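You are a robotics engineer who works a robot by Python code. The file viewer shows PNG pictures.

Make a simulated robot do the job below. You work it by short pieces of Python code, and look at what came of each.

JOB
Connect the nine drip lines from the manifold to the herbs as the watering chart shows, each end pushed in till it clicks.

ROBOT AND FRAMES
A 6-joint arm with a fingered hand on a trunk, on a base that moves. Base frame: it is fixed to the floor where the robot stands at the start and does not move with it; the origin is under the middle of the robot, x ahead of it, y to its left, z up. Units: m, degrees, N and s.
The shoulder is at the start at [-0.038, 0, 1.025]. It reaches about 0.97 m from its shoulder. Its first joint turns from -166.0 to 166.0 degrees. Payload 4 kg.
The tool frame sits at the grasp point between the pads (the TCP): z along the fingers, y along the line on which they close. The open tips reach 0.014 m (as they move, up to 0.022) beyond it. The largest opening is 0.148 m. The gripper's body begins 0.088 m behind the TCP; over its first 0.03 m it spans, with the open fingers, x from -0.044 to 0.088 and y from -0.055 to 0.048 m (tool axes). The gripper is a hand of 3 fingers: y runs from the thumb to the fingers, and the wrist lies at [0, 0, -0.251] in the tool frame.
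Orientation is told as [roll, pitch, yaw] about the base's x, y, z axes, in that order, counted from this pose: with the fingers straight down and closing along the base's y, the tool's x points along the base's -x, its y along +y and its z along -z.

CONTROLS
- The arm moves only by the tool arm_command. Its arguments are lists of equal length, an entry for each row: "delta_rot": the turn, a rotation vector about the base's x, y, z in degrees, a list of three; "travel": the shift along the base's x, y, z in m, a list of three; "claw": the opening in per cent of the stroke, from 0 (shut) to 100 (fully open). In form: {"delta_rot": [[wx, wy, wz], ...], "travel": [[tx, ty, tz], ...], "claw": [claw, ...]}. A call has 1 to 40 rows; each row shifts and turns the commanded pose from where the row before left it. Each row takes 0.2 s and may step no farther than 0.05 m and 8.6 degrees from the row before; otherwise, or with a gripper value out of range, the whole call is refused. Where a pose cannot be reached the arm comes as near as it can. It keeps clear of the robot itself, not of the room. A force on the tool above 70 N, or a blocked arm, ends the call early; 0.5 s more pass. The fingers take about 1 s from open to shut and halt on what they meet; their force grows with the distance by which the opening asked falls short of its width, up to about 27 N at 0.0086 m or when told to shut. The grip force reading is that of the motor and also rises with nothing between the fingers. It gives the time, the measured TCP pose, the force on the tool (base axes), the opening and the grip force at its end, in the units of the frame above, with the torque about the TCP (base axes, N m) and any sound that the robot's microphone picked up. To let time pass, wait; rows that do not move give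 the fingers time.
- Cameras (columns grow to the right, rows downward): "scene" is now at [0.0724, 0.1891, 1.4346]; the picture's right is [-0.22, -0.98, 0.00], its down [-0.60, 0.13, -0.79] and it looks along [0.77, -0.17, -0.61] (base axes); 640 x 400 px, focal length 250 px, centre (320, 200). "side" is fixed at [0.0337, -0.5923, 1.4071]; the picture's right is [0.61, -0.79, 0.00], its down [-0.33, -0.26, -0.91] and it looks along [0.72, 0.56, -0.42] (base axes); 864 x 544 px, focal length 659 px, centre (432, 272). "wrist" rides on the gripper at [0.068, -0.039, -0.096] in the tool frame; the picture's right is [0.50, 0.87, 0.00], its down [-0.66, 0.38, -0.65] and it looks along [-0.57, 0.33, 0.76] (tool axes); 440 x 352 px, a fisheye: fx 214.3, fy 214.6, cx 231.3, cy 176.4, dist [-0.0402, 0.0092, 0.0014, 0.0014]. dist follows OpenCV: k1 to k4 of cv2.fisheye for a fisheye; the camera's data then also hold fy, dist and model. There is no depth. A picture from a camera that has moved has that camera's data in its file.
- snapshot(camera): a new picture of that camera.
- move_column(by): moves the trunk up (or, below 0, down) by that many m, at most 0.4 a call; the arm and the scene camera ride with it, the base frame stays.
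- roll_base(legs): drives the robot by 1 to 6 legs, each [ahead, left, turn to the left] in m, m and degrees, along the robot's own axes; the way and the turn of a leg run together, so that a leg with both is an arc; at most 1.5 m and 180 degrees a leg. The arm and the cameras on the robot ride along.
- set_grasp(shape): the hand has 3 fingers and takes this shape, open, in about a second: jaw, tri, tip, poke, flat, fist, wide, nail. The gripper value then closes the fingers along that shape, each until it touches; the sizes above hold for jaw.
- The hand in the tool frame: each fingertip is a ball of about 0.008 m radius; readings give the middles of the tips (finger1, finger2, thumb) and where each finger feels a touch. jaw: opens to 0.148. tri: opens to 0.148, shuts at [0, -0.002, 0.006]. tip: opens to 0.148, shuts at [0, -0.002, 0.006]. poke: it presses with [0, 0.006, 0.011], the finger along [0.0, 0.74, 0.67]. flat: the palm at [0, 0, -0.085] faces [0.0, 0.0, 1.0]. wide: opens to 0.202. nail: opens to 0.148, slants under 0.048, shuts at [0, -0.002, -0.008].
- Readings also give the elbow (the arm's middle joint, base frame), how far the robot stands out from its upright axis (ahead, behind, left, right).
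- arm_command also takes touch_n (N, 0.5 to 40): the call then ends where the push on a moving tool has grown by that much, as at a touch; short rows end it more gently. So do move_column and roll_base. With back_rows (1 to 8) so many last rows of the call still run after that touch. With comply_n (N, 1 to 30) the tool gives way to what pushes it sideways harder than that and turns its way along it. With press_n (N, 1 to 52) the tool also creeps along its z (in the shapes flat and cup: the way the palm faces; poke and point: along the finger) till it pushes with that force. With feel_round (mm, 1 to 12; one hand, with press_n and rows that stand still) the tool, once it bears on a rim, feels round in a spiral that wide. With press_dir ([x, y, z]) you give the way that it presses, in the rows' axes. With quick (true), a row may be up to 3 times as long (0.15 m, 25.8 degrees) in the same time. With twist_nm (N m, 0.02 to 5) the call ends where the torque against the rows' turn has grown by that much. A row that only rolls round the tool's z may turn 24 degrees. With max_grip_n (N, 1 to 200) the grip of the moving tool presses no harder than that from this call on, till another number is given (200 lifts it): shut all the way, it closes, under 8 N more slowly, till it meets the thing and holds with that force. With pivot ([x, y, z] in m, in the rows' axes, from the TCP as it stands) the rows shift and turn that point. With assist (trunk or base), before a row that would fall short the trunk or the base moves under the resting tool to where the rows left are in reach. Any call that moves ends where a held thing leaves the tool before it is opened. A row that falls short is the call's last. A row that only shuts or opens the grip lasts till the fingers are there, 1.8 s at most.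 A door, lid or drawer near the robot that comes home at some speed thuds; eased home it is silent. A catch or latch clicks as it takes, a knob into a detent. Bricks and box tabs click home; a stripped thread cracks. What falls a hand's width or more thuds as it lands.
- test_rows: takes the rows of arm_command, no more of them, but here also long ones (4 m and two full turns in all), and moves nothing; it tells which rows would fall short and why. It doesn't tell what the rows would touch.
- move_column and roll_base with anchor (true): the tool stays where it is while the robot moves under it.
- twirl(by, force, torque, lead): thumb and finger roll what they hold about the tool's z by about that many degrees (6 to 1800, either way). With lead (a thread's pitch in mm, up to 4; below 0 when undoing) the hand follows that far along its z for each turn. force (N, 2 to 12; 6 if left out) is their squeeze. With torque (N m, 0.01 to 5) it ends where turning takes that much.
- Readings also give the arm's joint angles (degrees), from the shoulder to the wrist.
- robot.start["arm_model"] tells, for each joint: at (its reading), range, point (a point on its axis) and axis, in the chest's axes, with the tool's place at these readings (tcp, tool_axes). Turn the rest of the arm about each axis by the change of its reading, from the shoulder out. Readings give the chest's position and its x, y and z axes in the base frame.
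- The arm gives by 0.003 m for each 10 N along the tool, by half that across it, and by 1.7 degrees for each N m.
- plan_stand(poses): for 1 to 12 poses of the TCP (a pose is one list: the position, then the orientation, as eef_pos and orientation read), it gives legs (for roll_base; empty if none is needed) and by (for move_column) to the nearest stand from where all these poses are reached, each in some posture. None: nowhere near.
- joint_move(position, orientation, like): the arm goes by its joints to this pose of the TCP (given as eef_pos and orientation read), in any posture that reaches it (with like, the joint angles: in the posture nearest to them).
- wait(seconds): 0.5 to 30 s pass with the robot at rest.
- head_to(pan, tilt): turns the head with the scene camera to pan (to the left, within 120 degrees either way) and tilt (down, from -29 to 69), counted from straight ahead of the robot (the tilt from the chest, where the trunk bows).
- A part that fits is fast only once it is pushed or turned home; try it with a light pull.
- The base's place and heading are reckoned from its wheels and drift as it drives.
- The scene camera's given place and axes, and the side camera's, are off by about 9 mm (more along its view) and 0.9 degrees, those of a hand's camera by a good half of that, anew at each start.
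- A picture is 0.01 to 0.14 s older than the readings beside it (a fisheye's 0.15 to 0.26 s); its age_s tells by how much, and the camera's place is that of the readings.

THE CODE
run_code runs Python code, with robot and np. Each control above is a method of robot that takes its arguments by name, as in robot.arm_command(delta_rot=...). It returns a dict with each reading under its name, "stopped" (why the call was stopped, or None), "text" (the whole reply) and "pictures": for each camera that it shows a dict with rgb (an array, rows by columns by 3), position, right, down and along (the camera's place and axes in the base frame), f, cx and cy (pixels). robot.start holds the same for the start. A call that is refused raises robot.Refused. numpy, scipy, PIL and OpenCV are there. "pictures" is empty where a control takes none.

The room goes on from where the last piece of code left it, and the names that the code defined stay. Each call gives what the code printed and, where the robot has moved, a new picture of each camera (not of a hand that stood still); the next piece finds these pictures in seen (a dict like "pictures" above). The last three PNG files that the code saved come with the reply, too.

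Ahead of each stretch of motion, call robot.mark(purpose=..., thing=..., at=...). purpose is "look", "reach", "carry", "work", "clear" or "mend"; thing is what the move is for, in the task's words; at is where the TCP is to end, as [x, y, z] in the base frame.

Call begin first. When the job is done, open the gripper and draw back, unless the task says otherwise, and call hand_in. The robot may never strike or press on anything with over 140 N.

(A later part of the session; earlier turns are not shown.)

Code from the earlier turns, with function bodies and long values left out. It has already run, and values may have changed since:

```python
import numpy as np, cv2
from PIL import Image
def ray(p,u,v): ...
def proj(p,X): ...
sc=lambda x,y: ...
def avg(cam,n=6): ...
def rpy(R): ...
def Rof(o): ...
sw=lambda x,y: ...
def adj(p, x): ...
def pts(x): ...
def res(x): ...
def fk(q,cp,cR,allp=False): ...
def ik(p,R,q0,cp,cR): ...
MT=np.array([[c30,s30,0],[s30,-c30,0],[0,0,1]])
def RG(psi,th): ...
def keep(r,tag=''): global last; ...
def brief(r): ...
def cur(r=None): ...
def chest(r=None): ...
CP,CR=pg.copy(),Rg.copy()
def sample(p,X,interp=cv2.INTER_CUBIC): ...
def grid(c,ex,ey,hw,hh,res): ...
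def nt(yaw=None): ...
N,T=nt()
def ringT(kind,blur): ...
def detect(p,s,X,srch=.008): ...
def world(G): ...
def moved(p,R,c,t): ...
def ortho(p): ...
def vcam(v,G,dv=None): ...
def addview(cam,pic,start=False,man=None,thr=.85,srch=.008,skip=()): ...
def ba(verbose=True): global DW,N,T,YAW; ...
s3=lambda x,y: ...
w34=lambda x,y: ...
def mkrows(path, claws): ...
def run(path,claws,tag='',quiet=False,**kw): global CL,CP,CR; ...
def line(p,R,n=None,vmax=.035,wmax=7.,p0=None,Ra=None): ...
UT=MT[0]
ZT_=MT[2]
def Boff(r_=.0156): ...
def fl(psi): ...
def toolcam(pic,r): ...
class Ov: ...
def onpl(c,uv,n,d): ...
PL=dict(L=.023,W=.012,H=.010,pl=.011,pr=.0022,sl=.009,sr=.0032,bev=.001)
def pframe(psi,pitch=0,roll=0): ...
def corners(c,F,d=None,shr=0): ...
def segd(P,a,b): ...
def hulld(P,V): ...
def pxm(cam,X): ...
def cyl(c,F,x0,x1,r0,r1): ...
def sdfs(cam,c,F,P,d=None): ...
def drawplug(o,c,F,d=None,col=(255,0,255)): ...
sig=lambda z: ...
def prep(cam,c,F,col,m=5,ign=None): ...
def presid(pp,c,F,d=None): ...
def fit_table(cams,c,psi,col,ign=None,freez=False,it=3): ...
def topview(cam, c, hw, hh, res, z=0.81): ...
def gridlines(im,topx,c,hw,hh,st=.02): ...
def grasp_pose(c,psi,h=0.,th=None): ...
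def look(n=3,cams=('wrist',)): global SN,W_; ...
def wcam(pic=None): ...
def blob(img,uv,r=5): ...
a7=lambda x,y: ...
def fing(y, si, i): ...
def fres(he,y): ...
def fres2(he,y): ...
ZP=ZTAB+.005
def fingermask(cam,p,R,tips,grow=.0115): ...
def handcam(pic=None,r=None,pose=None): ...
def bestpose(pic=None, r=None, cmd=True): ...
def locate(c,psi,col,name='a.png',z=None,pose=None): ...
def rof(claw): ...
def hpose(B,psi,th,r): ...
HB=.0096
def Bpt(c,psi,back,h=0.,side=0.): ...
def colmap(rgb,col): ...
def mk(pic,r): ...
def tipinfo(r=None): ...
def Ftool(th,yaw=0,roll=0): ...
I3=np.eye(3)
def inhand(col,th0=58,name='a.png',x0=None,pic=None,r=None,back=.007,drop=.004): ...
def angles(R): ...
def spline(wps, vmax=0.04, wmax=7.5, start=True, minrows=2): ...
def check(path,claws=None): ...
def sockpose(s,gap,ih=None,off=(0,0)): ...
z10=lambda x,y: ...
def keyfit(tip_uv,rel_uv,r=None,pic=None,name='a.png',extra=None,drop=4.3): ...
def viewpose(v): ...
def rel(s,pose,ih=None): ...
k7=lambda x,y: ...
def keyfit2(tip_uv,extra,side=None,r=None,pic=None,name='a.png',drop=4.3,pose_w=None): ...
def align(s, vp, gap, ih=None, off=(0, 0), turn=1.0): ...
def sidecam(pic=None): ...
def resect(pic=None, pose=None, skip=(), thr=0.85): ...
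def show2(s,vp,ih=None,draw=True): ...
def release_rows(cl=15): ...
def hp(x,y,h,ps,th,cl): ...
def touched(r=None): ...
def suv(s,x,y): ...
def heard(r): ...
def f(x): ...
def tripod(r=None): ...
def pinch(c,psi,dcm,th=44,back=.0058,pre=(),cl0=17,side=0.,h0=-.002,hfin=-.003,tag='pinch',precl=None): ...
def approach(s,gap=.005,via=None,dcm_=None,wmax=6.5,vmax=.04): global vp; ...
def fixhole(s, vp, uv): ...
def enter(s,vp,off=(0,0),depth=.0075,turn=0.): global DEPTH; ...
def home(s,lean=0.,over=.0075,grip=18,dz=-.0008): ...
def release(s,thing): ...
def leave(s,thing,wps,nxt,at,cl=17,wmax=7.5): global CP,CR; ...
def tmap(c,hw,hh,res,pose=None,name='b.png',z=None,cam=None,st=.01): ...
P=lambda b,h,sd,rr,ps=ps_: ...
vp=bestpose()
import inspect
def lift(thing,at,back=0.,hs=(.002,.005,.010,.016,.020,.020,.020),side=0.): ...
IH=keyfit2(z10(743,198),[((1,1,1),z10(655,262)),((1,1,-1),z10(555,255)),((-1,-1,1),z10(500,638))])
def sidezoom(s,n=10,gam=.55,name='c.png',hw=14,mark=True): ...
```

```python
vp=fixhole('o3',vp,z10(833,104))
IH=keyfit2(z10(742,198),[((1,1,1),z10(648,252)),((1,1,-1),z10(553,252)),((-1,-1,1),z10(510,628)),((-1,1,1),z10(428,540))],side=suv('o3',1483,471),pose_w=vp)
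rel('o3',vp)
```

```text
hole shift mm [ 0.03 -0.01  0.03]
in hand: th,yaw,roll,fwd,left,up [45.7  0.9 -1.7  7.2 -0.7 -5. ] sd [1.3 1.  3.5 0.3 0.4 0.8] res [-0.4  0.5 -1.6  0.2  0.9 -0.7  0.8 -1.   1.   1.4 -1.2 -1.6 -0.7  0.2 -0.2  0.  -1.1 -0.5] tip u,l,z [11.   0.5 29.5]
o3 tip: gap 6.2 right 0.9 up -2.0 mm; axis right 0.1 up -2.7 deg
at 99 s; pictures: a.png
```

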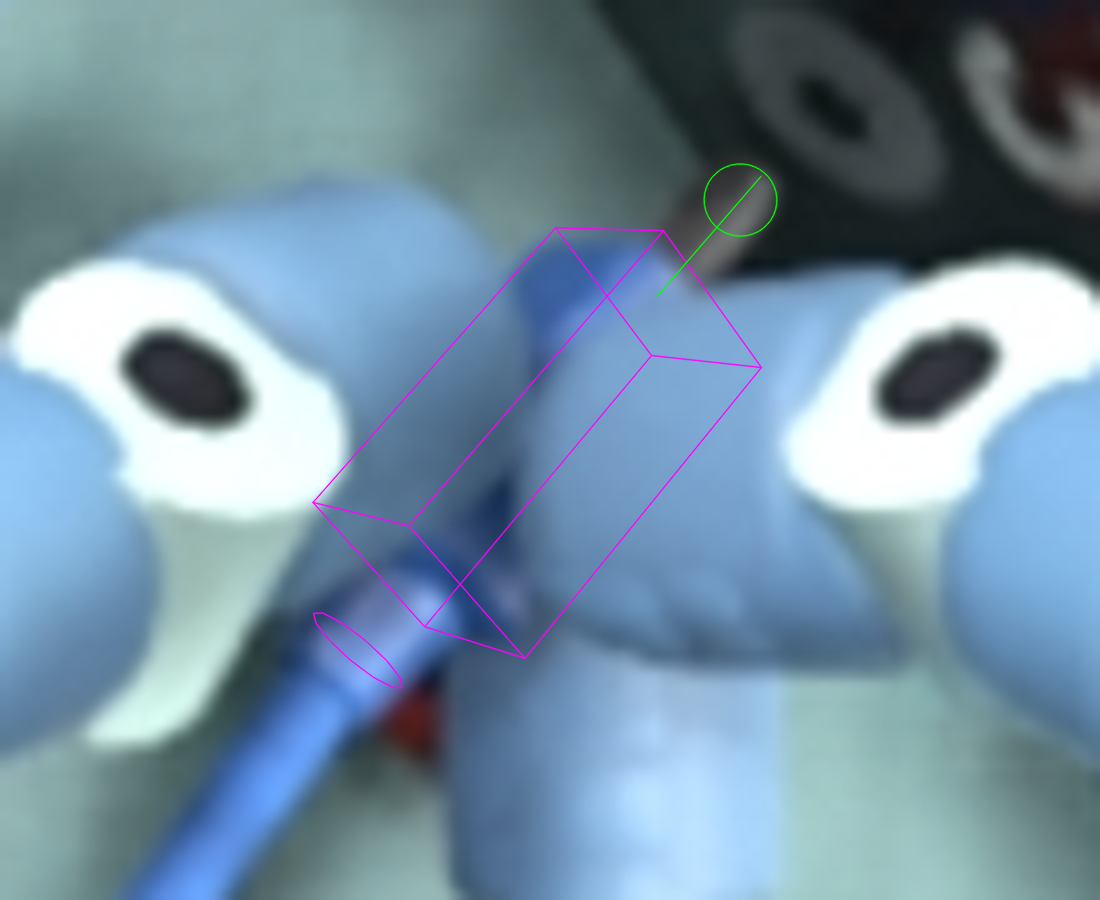

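```python
robot.mark(purpose="work",thing="blue drip line into outlet 3",at=[float(v) for v in vp[0]+N*.0175])
v2=enter('o3',vp,off=(0,-.0004))
```

```text
t 100.5 stop stopped in row 6: the force on the tool changed by as much as was asked; the commanded pose now lies on the row's line, as far along as the tool got p [0.814, 0.1567, 0.8366] o [25.4, 36.2, -147.9] F [0.1, 0.1, 1.1] M [0.01, -0.04, 0.0] open 0.0151 gf 10.1
  tips [[0.0034, 0.0011, 0.0001], [-0.0105, 0.0058, 0.004], [0.0001, -0.0138, 0.0049]] q [-17.4, 26.2, 0.0, 114.7, 57.3, -22.3, 20.2]
   ['touch: [[-0.0026, 0.0049, 0.0065], [-0.0078, 0.0008, 0.0038], [-0.003, -0.0097, 0.0055]]', "joints allow a turn about the tool's z of: [150.0, -190.0]", "stopped in row 6: the force on the tool changed by as much as was asked; the commanded pose now lies on the row's line, as far along as the tool got"]
  p-cmd mm [-1.9  0.4  1. ] rot [-0.27 -0.1  -0.1 ]
    top u,l,z mm [3.5 0.7 0.1] height over table 38.6
    right u,l,z mm [ -6.2 -10.3   4. ] height over table 29.2
    left u,l,z mm [-6.8 12.   4.9] height over table 28.0
    touch top [ 0.2 -5.5  6.5] height 31.7
    touch right [-6.4 -4.6  3.8] height 29.2
    touch left [-7.4  6.9  5.5] height 27.2
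rings ['mint', 'oreg', 'pars', 'sage'] corr [-0.19  0.05  0.07  0.11 -0.18 -0.71] rms 0.51
o3 tip: gap -4.6 right 0.2 up 0.5 mm; axis right 0.1 up -2.6 deg
at 100 s; pictures: scene, wrist, side, a.png
```

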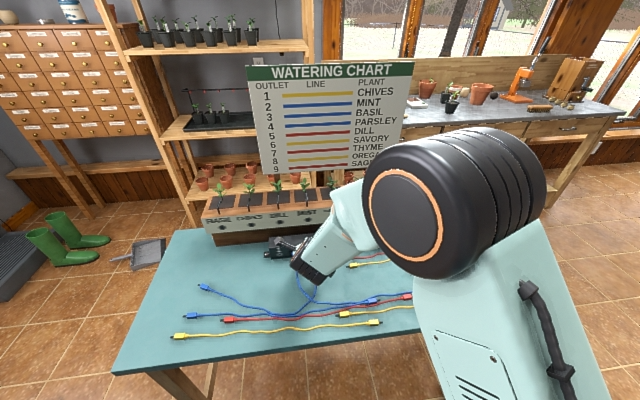

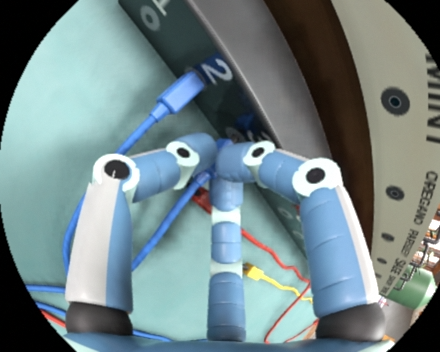

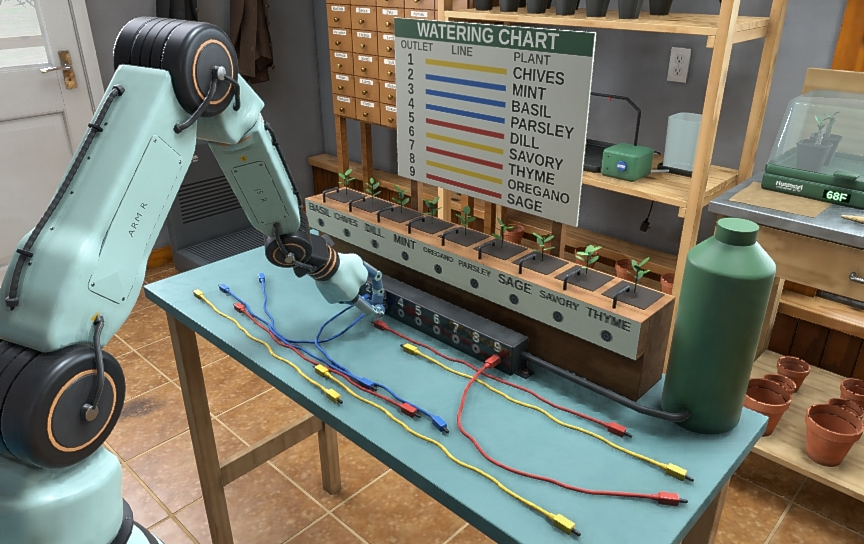

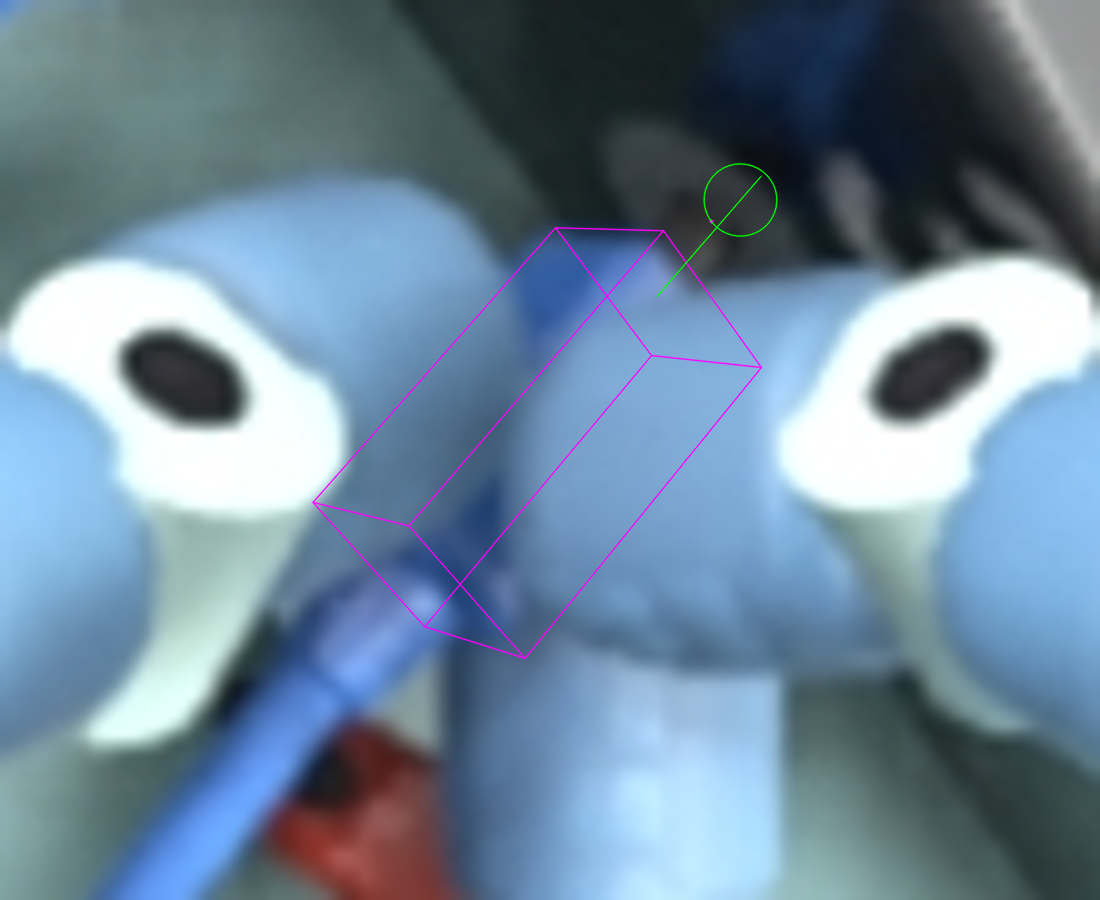

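```python
h=home('o3',lean=2.5)
```

```text
t 102.2 stop None p [0.8211, 0.1562, 0.8357] o [27.3, 37.9, -146.6] F [-11.5, 1.2, 2.9] M [0.01, 0.08, 0.0] open 0.0145 gf 18.0
  tips [[0.0003, -0.0017, -0.0021], [-0.0125, 0.0037, 0.004], [0.0001, -0.0138, 0.0049]] q [-17.3, 27.3, 0.0, 114.3, 52.3, -24.5, 24.8]
   ['touch: [[-0.0025, -0.0025, 0.0051], [-0.0091, 0.0003, 0.0046], [-0.0017, -0.0102, 0.005]]', "joints allow a turn about the tool's z of: [140.0, -200.0]", 'heard: snap']
  p-cmd mm [-6.6  0.8 -0.2] rot [-0.13  0.24  0.15]
    top u,l,z mm [-0.6  1.6 -2.1] height over table 36.4
    right u,l,z mm [-9.  -9.5  4. ] height over table 26.3
    left u,l,z mm [-6.8 12.   4.9] height over table 27.0
    touch top [-3.4  0.9  5.1] height 29.4
    touch right [-7.7 -4.8  4.6] height 26.7
    touch left [-6.6  8.   5. ] height 27.2
HEARD snap
rings ['mint', 'oreg', 'pars', 'sage', 'o1'] corr [-0.08  0.01 -0.17  0.41 -0.31 -0.79] rms 0.49
o3 tip: gap -13.3 right -0.0 up 1.2 mm; axis right 0.2 up -0.2 deg
at 102 s; pictures: scene, wrist, side, a.png
```

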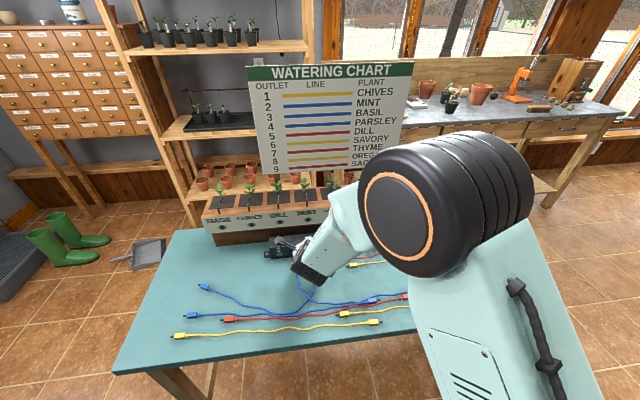

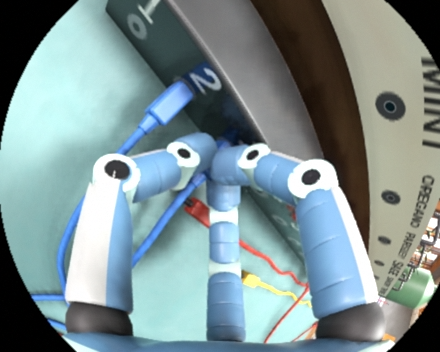

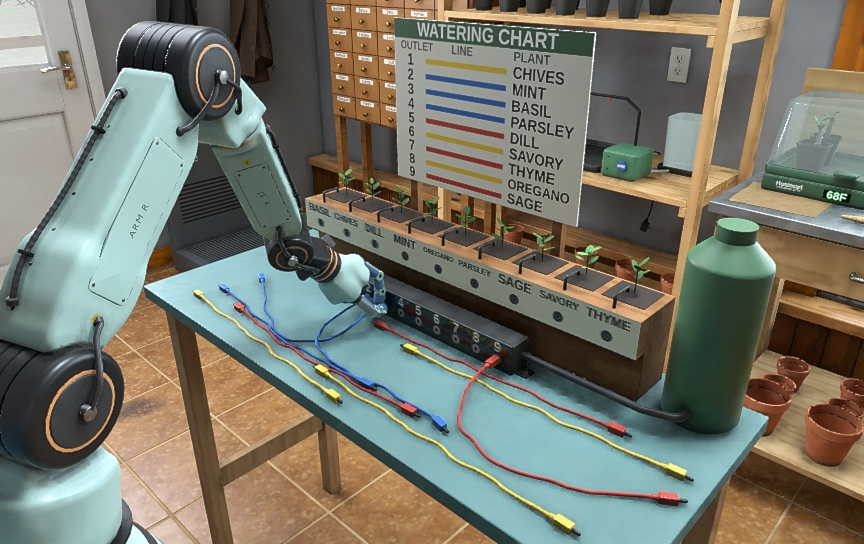

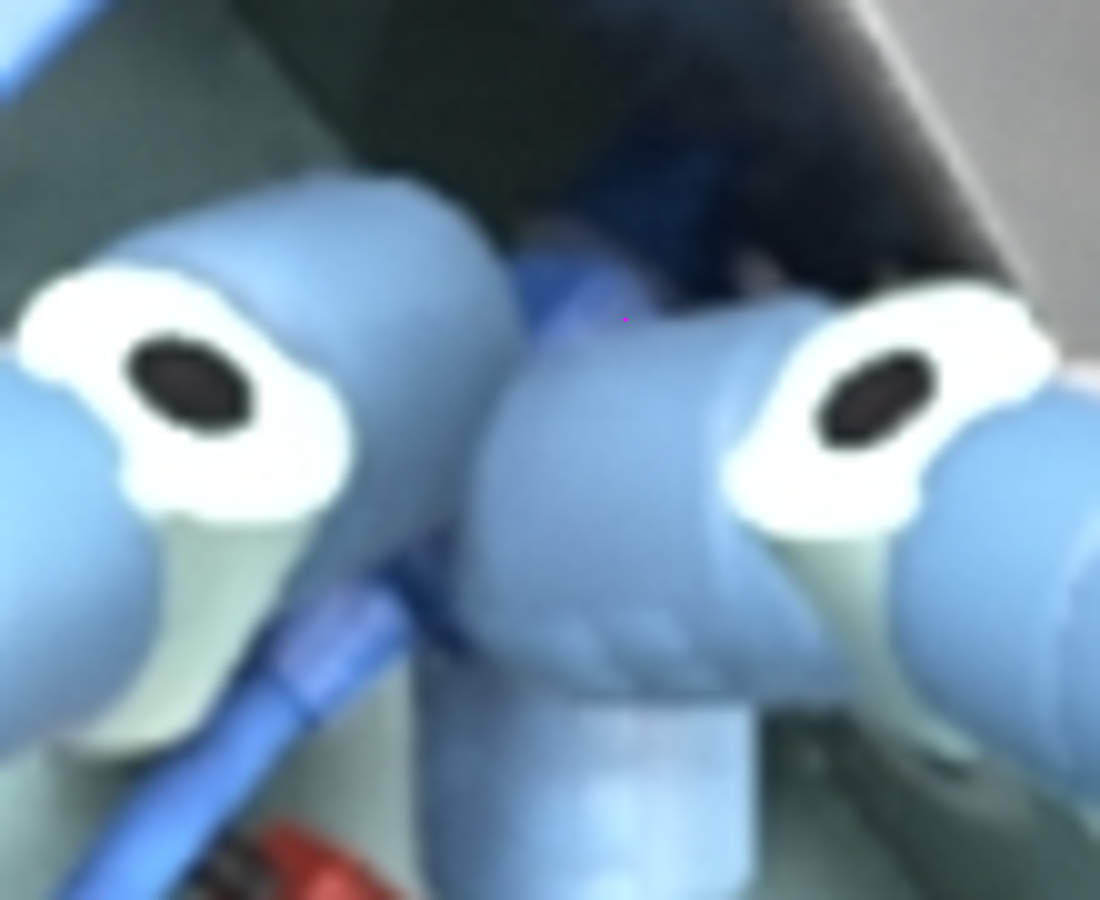

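```python
look(6,('wrist','side'))
tmap((.72,.05),.16,.22,.00035,cam=sidecam(),name='b.png',st=.02)
vp=resect()
tmap((.77,.06),.08,.11,.0002,pose=vp,name='a.png',st=.01)
print(HB, MT)
```

```text
rings ['mint', 'oreg', 'pars', 'sage', 'o1'] corr [-0.08  0.01 -0.17  0.4  -0.31 -0.79] rms 0.49
0.0096 [[ 0.866  0.5    0.   ]
 [ 0.5   -0.866  0.   ]
 [ 0.     0.     1.   ]]
at 102 s; pictures: b.png, a.png
```

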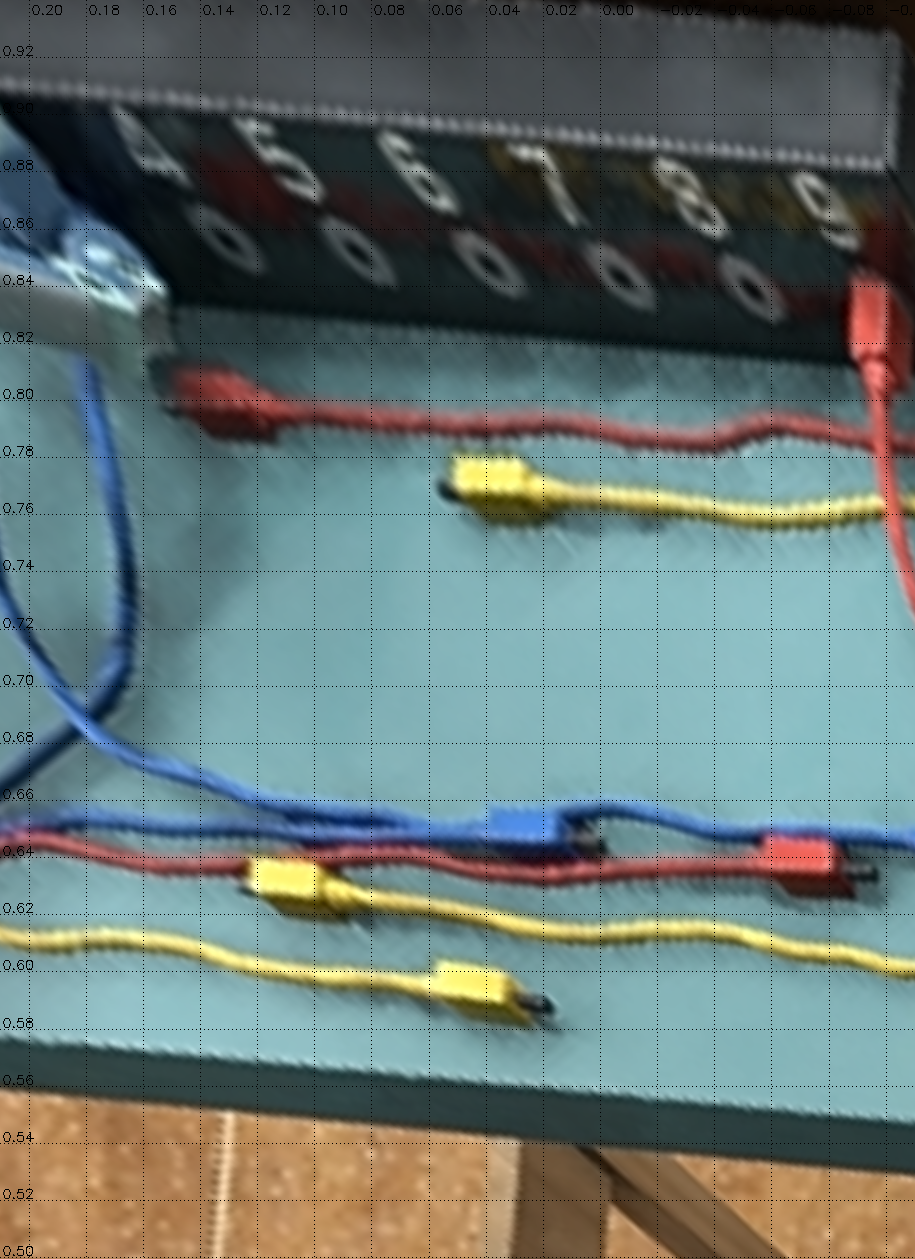

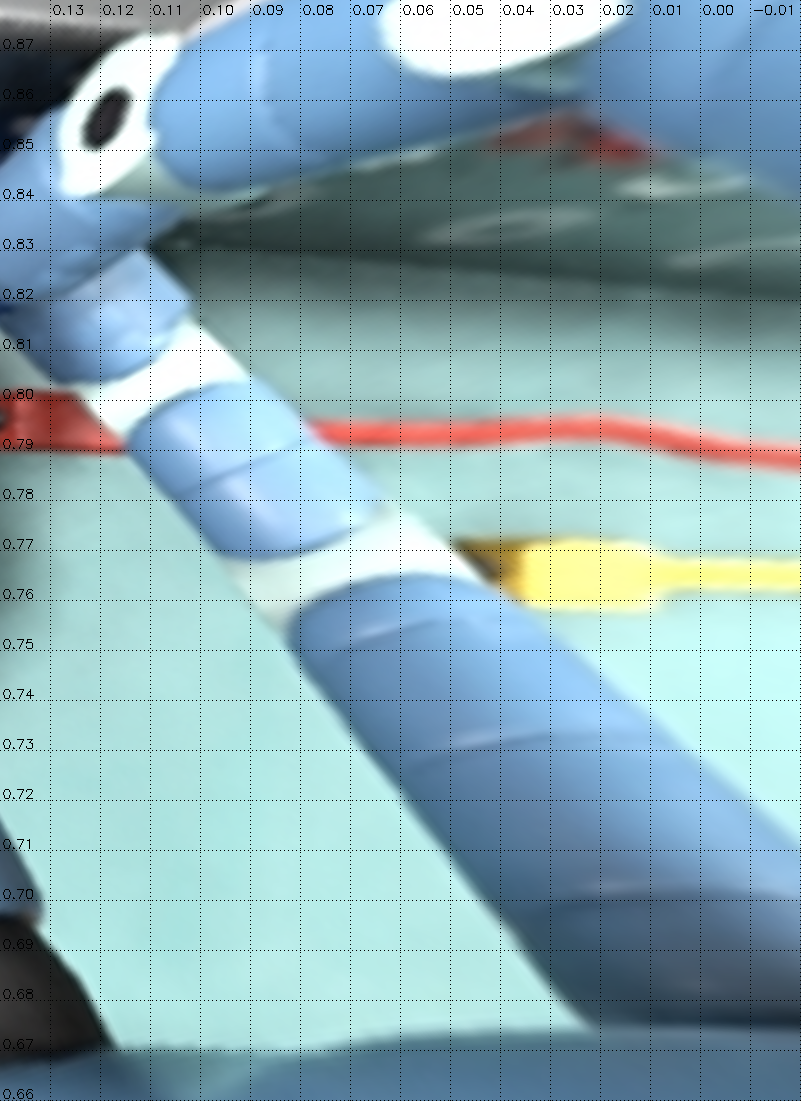

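```python
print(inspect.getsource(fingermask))
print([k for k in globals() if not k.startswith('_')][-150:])
cm=handcam(pose=(np.zeros(3),I3))
def jt(uv,er,half):
    n=np.cross(ZT_,er); 
    if cm['position']@n<0: n=-n
    o,d=ray(cm,*uv); X=o+d*(half-o@n)/(d@n); return np.round([X@er*1000,X[2]*1000],1)
eT=np.array([0,-1.,0]); e1=UT
for half in (.008,.009,.010):
    print(half,'closed on plug: thumb distal',jt((183.2,152.6),eT,half),'mid',jt((116,169),eT,half),'| f1 distal',jt((258.3,152.2),e1,half),'mid',jt((316,176),e1,half))
    print(half,'open17: thumb distal',jt((171.8,147),eT,half),'mid',jt((106,167),eT,half),'| f1 distal',jt((286.5,136.5),e1,half),'mid',jt((340,167),e1,half))
```

```text
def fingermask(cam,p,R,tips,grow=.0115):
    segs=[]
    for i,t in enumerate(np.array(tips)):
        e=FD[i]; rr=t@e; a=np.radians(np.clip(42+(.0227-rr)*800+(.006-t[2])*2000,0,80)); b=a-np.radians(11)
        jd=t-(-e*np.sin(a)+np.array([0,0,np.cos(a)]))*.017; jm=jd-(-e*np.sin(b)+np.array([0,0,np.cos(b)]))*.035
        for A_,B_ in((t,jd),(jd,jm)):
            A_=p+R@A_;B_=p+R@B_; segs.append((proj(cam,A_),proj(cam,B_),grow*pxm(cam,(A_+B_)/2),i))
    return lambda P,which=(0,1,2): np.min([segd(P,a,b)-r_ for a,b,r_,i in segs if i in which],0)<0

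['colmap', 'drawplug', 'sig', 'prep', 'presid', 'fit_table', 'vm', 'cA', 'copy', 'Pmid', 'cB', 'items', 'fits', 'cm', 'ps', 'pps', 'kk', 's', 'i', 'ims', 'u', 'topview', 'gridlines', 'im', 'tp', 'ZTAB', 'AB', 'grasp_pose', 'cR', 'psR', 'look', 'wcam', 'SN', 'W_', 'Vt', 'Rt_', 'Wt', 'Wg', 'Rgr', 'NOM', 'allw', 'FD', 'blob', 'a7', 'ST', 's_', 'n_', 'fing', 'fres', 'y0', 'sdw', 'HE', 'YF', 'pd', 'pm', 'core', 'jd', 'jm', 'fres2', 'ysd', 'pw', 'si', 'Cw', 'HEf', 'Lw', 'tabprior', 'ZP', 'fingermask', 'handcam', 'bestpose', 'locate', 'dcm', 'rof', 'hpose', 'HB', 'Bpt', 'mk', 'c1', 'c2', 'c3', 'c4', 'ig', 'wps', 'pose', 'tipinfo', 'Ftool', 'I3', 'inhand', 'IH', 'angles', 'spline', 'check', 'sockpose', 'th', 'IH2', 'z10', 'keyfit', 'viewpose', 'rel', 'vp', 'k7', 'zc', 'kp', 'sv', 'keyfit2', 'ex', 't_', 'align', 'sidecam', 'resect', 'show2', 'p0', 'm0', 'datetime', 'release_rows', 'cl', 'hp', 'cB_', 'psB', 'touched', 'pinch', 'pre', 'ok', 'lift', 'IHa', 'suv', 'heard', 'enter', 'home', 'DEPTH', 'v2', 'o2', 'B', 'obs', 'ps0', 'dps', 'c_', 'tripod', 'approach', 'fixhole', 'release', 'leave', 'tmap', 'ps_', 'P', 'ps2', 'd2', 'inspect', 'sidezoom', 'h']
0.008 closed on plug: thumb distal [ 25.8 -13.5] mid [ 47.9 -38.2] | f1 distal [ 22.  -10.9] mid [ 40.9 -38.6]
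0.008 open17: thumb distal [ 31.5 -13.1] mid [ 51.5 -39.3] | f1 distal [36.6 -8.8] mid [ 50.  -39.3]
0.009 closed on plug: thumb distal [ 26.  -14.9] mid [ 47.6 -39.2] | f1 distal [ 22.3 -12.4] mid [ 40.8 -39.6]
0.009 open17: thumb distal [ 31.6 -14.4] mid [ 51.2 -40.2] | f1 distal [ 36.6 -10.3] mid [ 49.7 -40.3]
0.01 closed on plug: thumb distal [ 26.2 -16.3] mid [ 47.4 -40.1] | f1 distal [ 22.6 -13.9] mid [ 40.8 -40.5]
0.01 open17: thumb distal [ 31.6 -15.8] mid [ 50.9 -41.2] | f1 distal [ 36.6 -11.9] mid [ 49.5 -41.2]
at 102 s; pictures: none, as the robot has not moved
```

```python
dcm=np.zeros(3)
cY=np.array([.7655,.0325,ZP]); psY=85.
hv=hpose(Bpt(cY,psY,.012,.016,.002),psY,44,rof(16))[0]
leave('o3',"blue drip line",[(np.array([.778,.135,.868]),12,45),(np.array([.762,.07,.862]),55,44),(hv,psY,44)],"yellow drip line end",hv,cl=16)
cY,psYm,dcm=locate(cY,91,'Y'); vp=bestpose(); tmap((.77,.03),.07,.07,.00015)
```

```text
released None [-0.2, -0.5, -0.4] False
15 rows: every row is in reach
fingertips at the last pose, as now bent (base frame): [[0.762, 0.031, 0.841], [0.776, 0.019, 0.825], [0.745, 0.022, 0.826]]
  qmin [ -17.   17.    0.   88. -129.  -68.   28.] qmax [ 20.  39.   0. 125.  48. -19. 108.] max step [ 5.  3.  0.  6. 28.  6. 18.]
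t 107.0 stop None p [0.7615, 0.0242, 0.8349] o [25.9, 37.1, -56.1] F [-0.8, 0.2, 0.2] M [-0.01, 0.01, 0.0] open 0.0236 gf 0.0
  tips [[0.0156, 0.0089, 0.0061], [-0.0163, 0.0093, 0.006], [-0.0003, -0.0202, 0.0059]] q [20.2, 38.5, 0.0, 88.6, -129.2, -67.9, 104.0]
   ['mean force: [-0.66, -0.35, -0.09]', "joints allow a turn about the tool's z of: [60.0, -270.0]"]
  p-cmd mm [-1.2  0.5 -2.2] rot [ 0.15 -0.02  0.07]
plug [0.7676 0.0336 0.8053] 92.1 err 0.114 cmd-pose mm [ 0.8 -0.2  1. ]
at 107 s; pictures: scene, wrist, side, a.png, b.png
```

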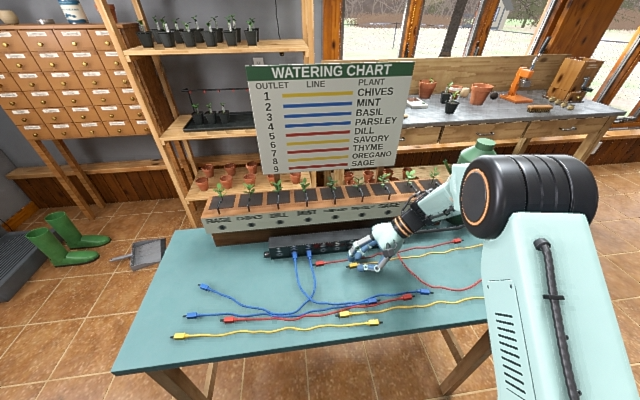

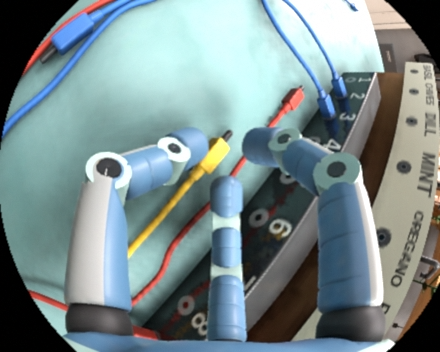

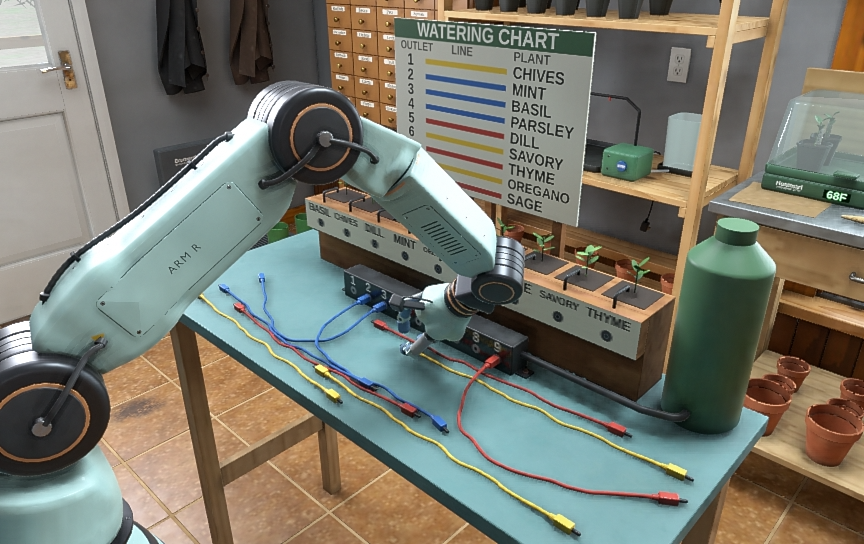

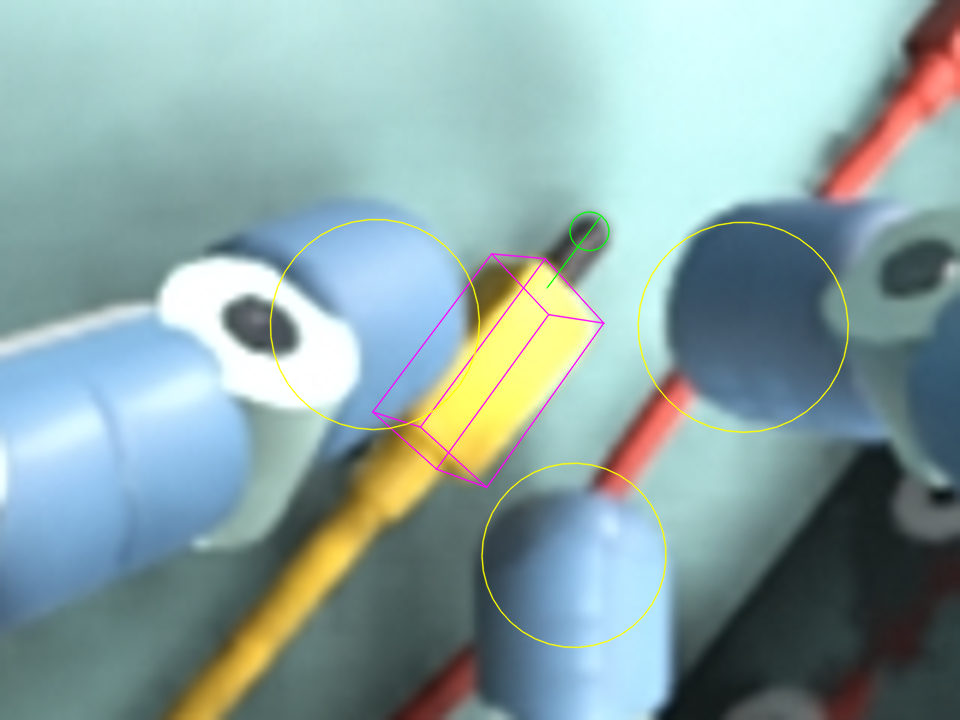

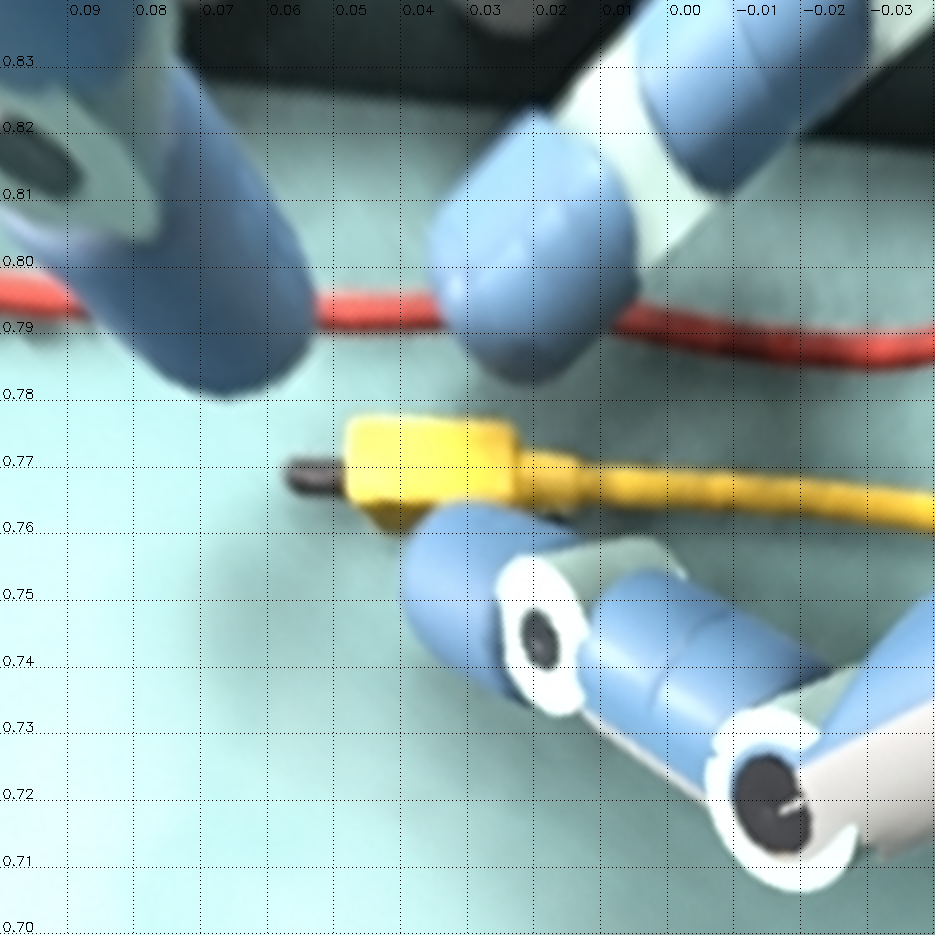

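```python
psY=84.5
robot.mark(purpose="reach",thing="yellow drip line end",at=[float(v) for v in hpose(Bpt(cY,psY,.0058,-.003),psY,44,.0162)[0]])
pre=[hpose(Bpt(cY,psY,b,h,.0007)+dcm,psY,44,rof(14)) for b,h in ((.009,.010),(.007,.004))]
ok=pinch(cY,psY,dcm,pre=pre,cl0=14,side=.0005,precl=[14,14]); print(ok)
look(3,('wrist',)); Ov(handcam(),(165,115,275,205),10).save('a.png')
```

```text
t 109.8 stop None p [0.7665, 0.0303, 0.8174] o [25.9, 37.0, -56.5] F [0.1, -0.3, 3.5] M [0.0, 0.05, 0.02] open 0.015 gf 8.0
  tips [[0.0064, 0.0035, 0.003], [-0.0108, 0.0079, 0.0057], [-0.0005, -0.0133, 0.0045]] q [19.5, 40.5, 0.0, 88.2, -128.1, -66.3, 103.3]
   ['mean force: [-0.39, -0.11, 2.74]', 'touch: [[0.002, 0.0045, 0.0115], [-0.0082, 0.0028, 0.0033], [-0.0025, -0.0085, 0.0057]]', "joints allow a turn about the tool's z of: [60.0, -270.0]"]
  p-cmd mm [-1.   1.  -0.4] rot [ 0.07 -0.08  0.17]
    top u,l,z mm [7.3 0.2 3. ] height over table 20.0
    right u,l,z mm [ -5.4 -12.2   5.7] height over table 9.3
    left u,l,z mm [-7.1 11.3  4.5] height over table 8.9
    touch top [ 4.  -2.9 11.5] height 11.6
    touch right [-5.7 -6.5  3.3] height 10.8
    touch left [-6.4  6.1  5.7] height 8.5
gf 9.1 F [0.0, -0.1, 1.3] open 0.0151
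    top u,l,z mm [ 5.9 -0.3  0.6] height over table 21.8
    right u,l,z mm [ -4.6 -12.4   5.9] height over table 10.7
    left u,l,z mm [-7.1 11.3  4.5] height over table 9.9
    touch top [ 1.9 -1.8  9.4] height 12.6
    touch right [-5.  -6.6  4.1] height 11.7
    touch left [-6.3  5.9  5.3] height 9.9
True
at 111 s; pictures: scene, wrist, side, a.png
```

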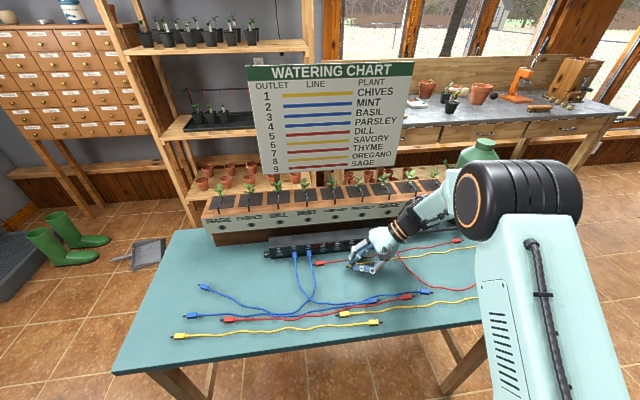

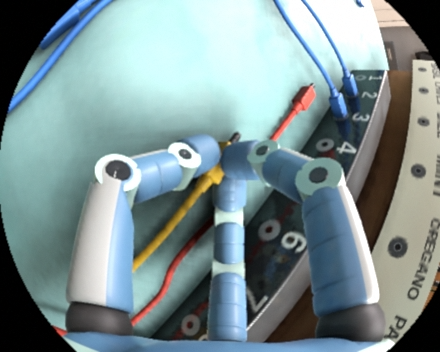

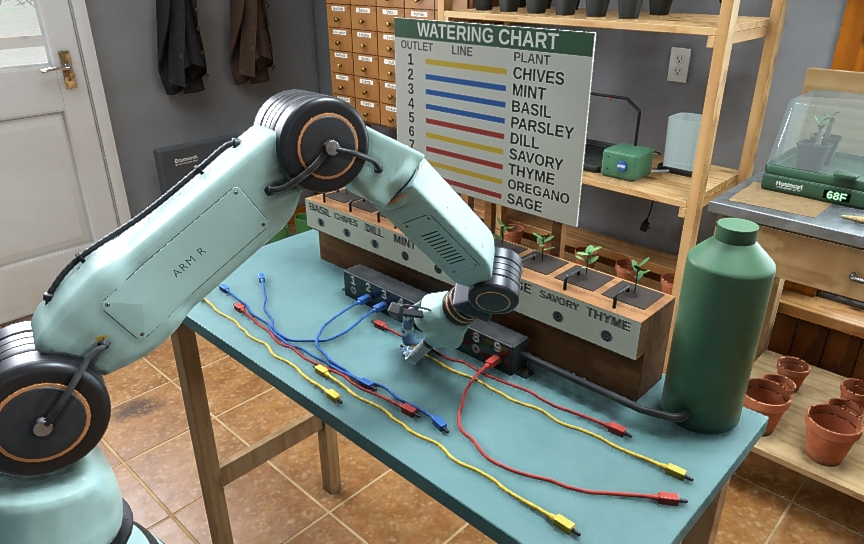

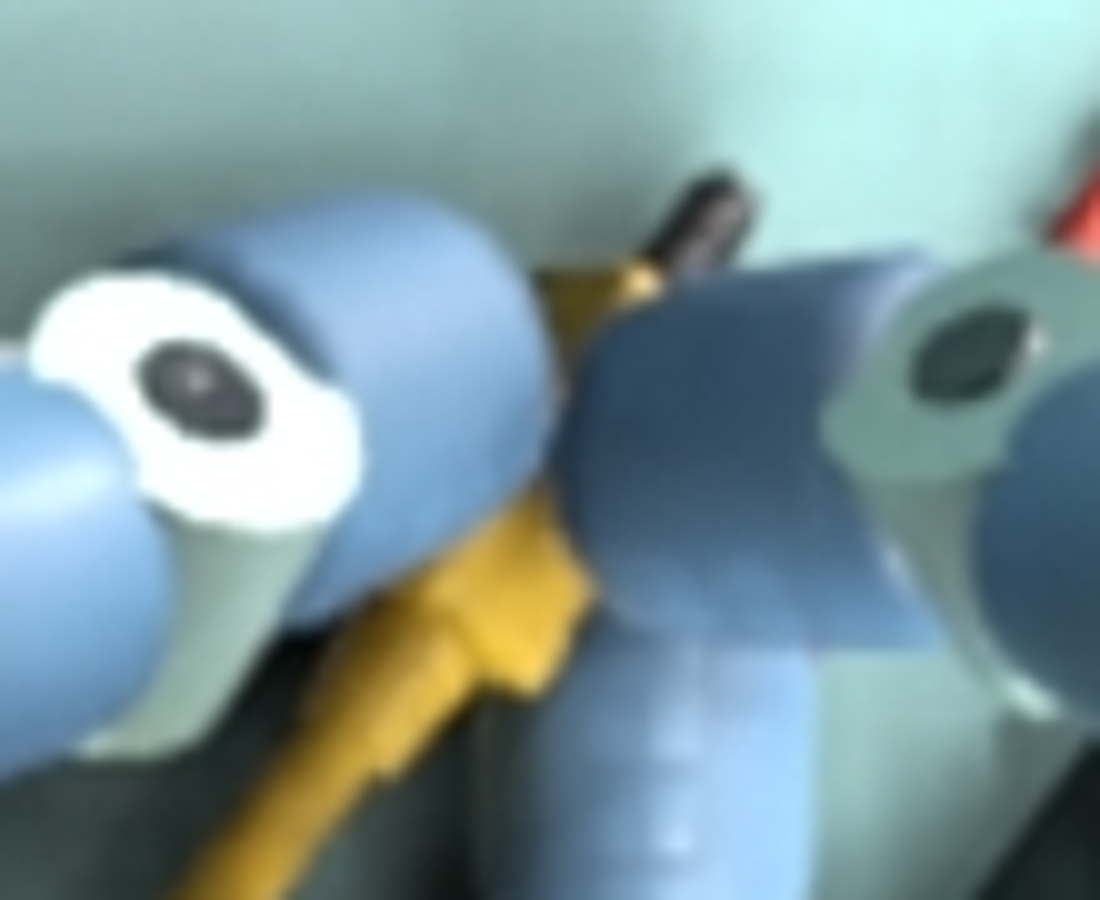

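```python
lift("yellow drip line to outlet 8",DW['o8']-N*.03,back=.002,side=.008)
```

```text
t 112.6 stop None p [0.7586, 0.0281, 0.837] o [25.9, 37.0, -56.5] F [1.1, 0.0, -0.1] M [0.02, 0.02, 0.03] open 0.0163 gf 4.6
  tips [[0.0079, 0.005, 0.003], [-0.0111, 0.0074, 0.0049], [0.0005, -0.014, 0.0054]] q [19.9, 37.6, 0.0, 90.2, -128.6, -67.1, 103.8]
   ['mean force: [-0.17, -0.23, 0.07]', 'touch: [-, [-0.0081, 0.0019, 0.0054], [-0.002, -0.0084, 0.0049]]', "joints allow a turn about the tool's z of: [60.0, -270.0]"]
  p-cmd mm [-0.7  0.  -1.3] rot [ 0.07 -0.08  0.17]
    top u,l,z mm [ 9.3 -0.4  3. ] height over table 41.0
    right u,l,z mm [ -5.9 -12.    4.9] height over table 29.1
    left u,l,z mm [-6.6 12.4  5.4] height over table 28.2
    touch right [-6.1 -5.7  5.4] height 28.6
    touch left [-5.9  6.3  4.9] height 29.0
at 113 s; pictures: scene, wrist, side, a.png
```

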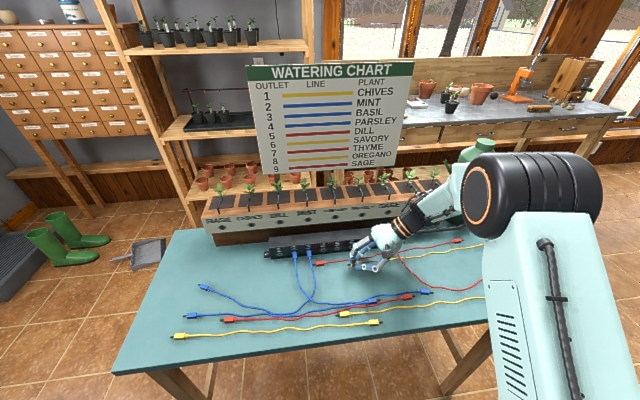

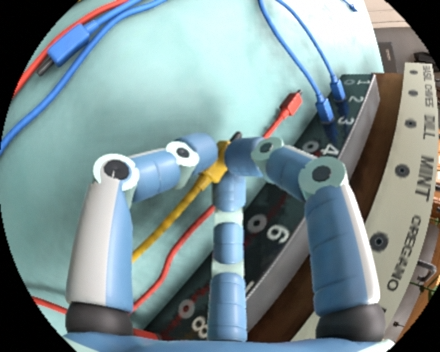

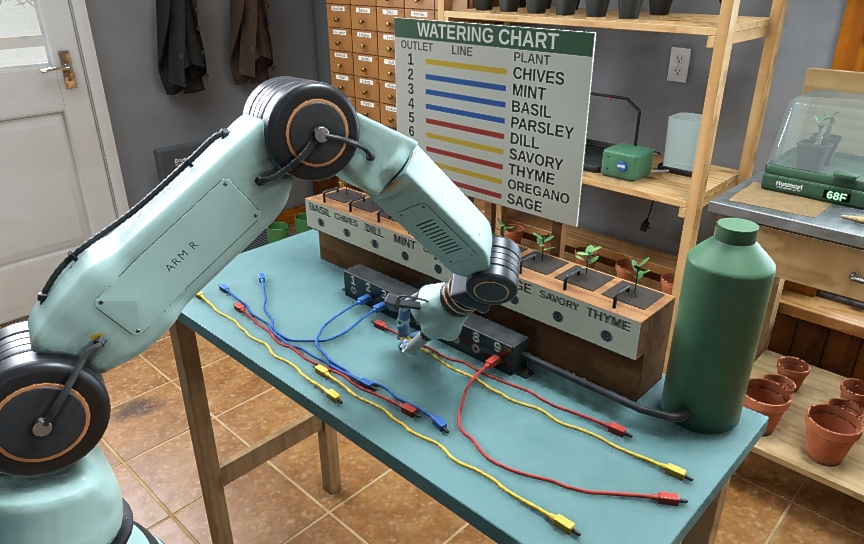

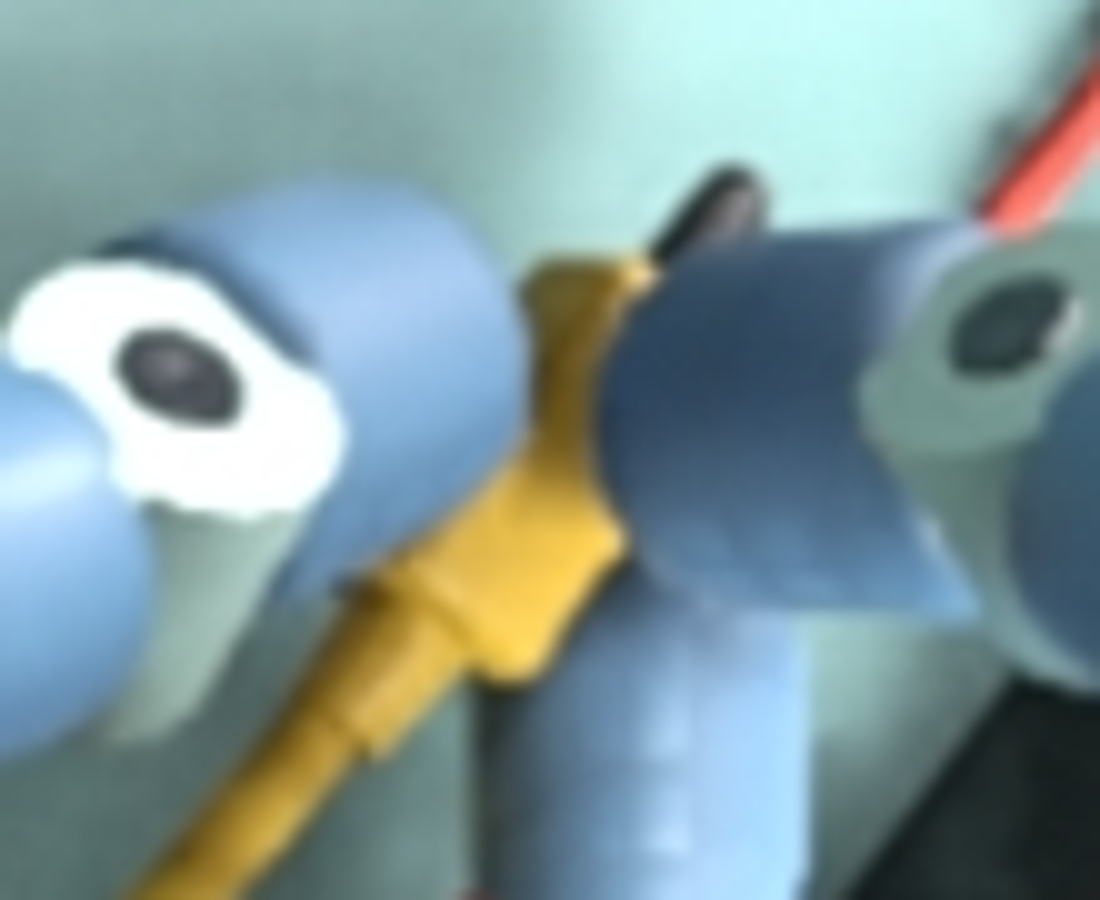

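```python
r=run([(CP,CR)]*3,[0]*3,'squeeze',max_grip_n=11); tipinfo(); print(r['text'][-400:])
look(3,('wrist',)); Ov(handcam(),(165,115,275,205),10).save('a.png')
```

```text
t 113.3 stop None p [0.7586, 0.0281, 0.8369] o [25.9, 37.0, -56.5] F [-0.4, 0.2, -0.6] M [0.01, -0.01, 0.01] open 0.0142 gf 4.8
  tips [[0.0073, 0.0041, 0.0034], [-0.0111, 0.0074, 0.0049], [0.0005, -0.014, 0.0054]] q [19.9, 37.6, 0.0, 90.2, -128.6, -67.1, 103.8]
   ['mean force: [-0.11, 0.0, 0.06]', 'touch: [-, [-0.0086, 0.0018, 0.0047], [-0.0018, -0.0086, 0.0055]]', "joints allow a turn about the tool's z of: [60.0, -270.0]"]
  p-cmd mm [-0.7  0.  -1.4] rot [ 0.07 -0.08  0.17]
    top u,l,z mm [8.4 0.1 3.4] height over table 40.0
    right u,l,z mm [ -5.9 -12.    4.9] height over table 29.0
    left u,l,z mm [-6.6 12.4  5.4] height over table 28.1
    touch right [-6.5 -5.9  4.7] height 28.7
    touch left [-5.9  6.5  5.5] height 28.6
, -128.6, -67.1, 103.8]
elbow: [0.5004, -0.0454, 1.2463]
joints allow a turn about the tool's z of: [60.0, -270.0]
trunk travel left (down, up): [-0.175, 0.142]
robot x, y, heading: [0.2465, 0.0446, 0.1]
stands out: [0.559, 0.313, 0.351, 0.26]
chest position: [0.1808, 0.0412, 1.0311]
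chest axes: [[0.9823, 0.0053, -0.1875], [-0.0054, 1.0, 0.0], [0.1875, 0.001, 0.9823]]
head pan, tilt: [-12.5, 37.9]
at 113 s; pictures: scene, wrist, side, a.png
```

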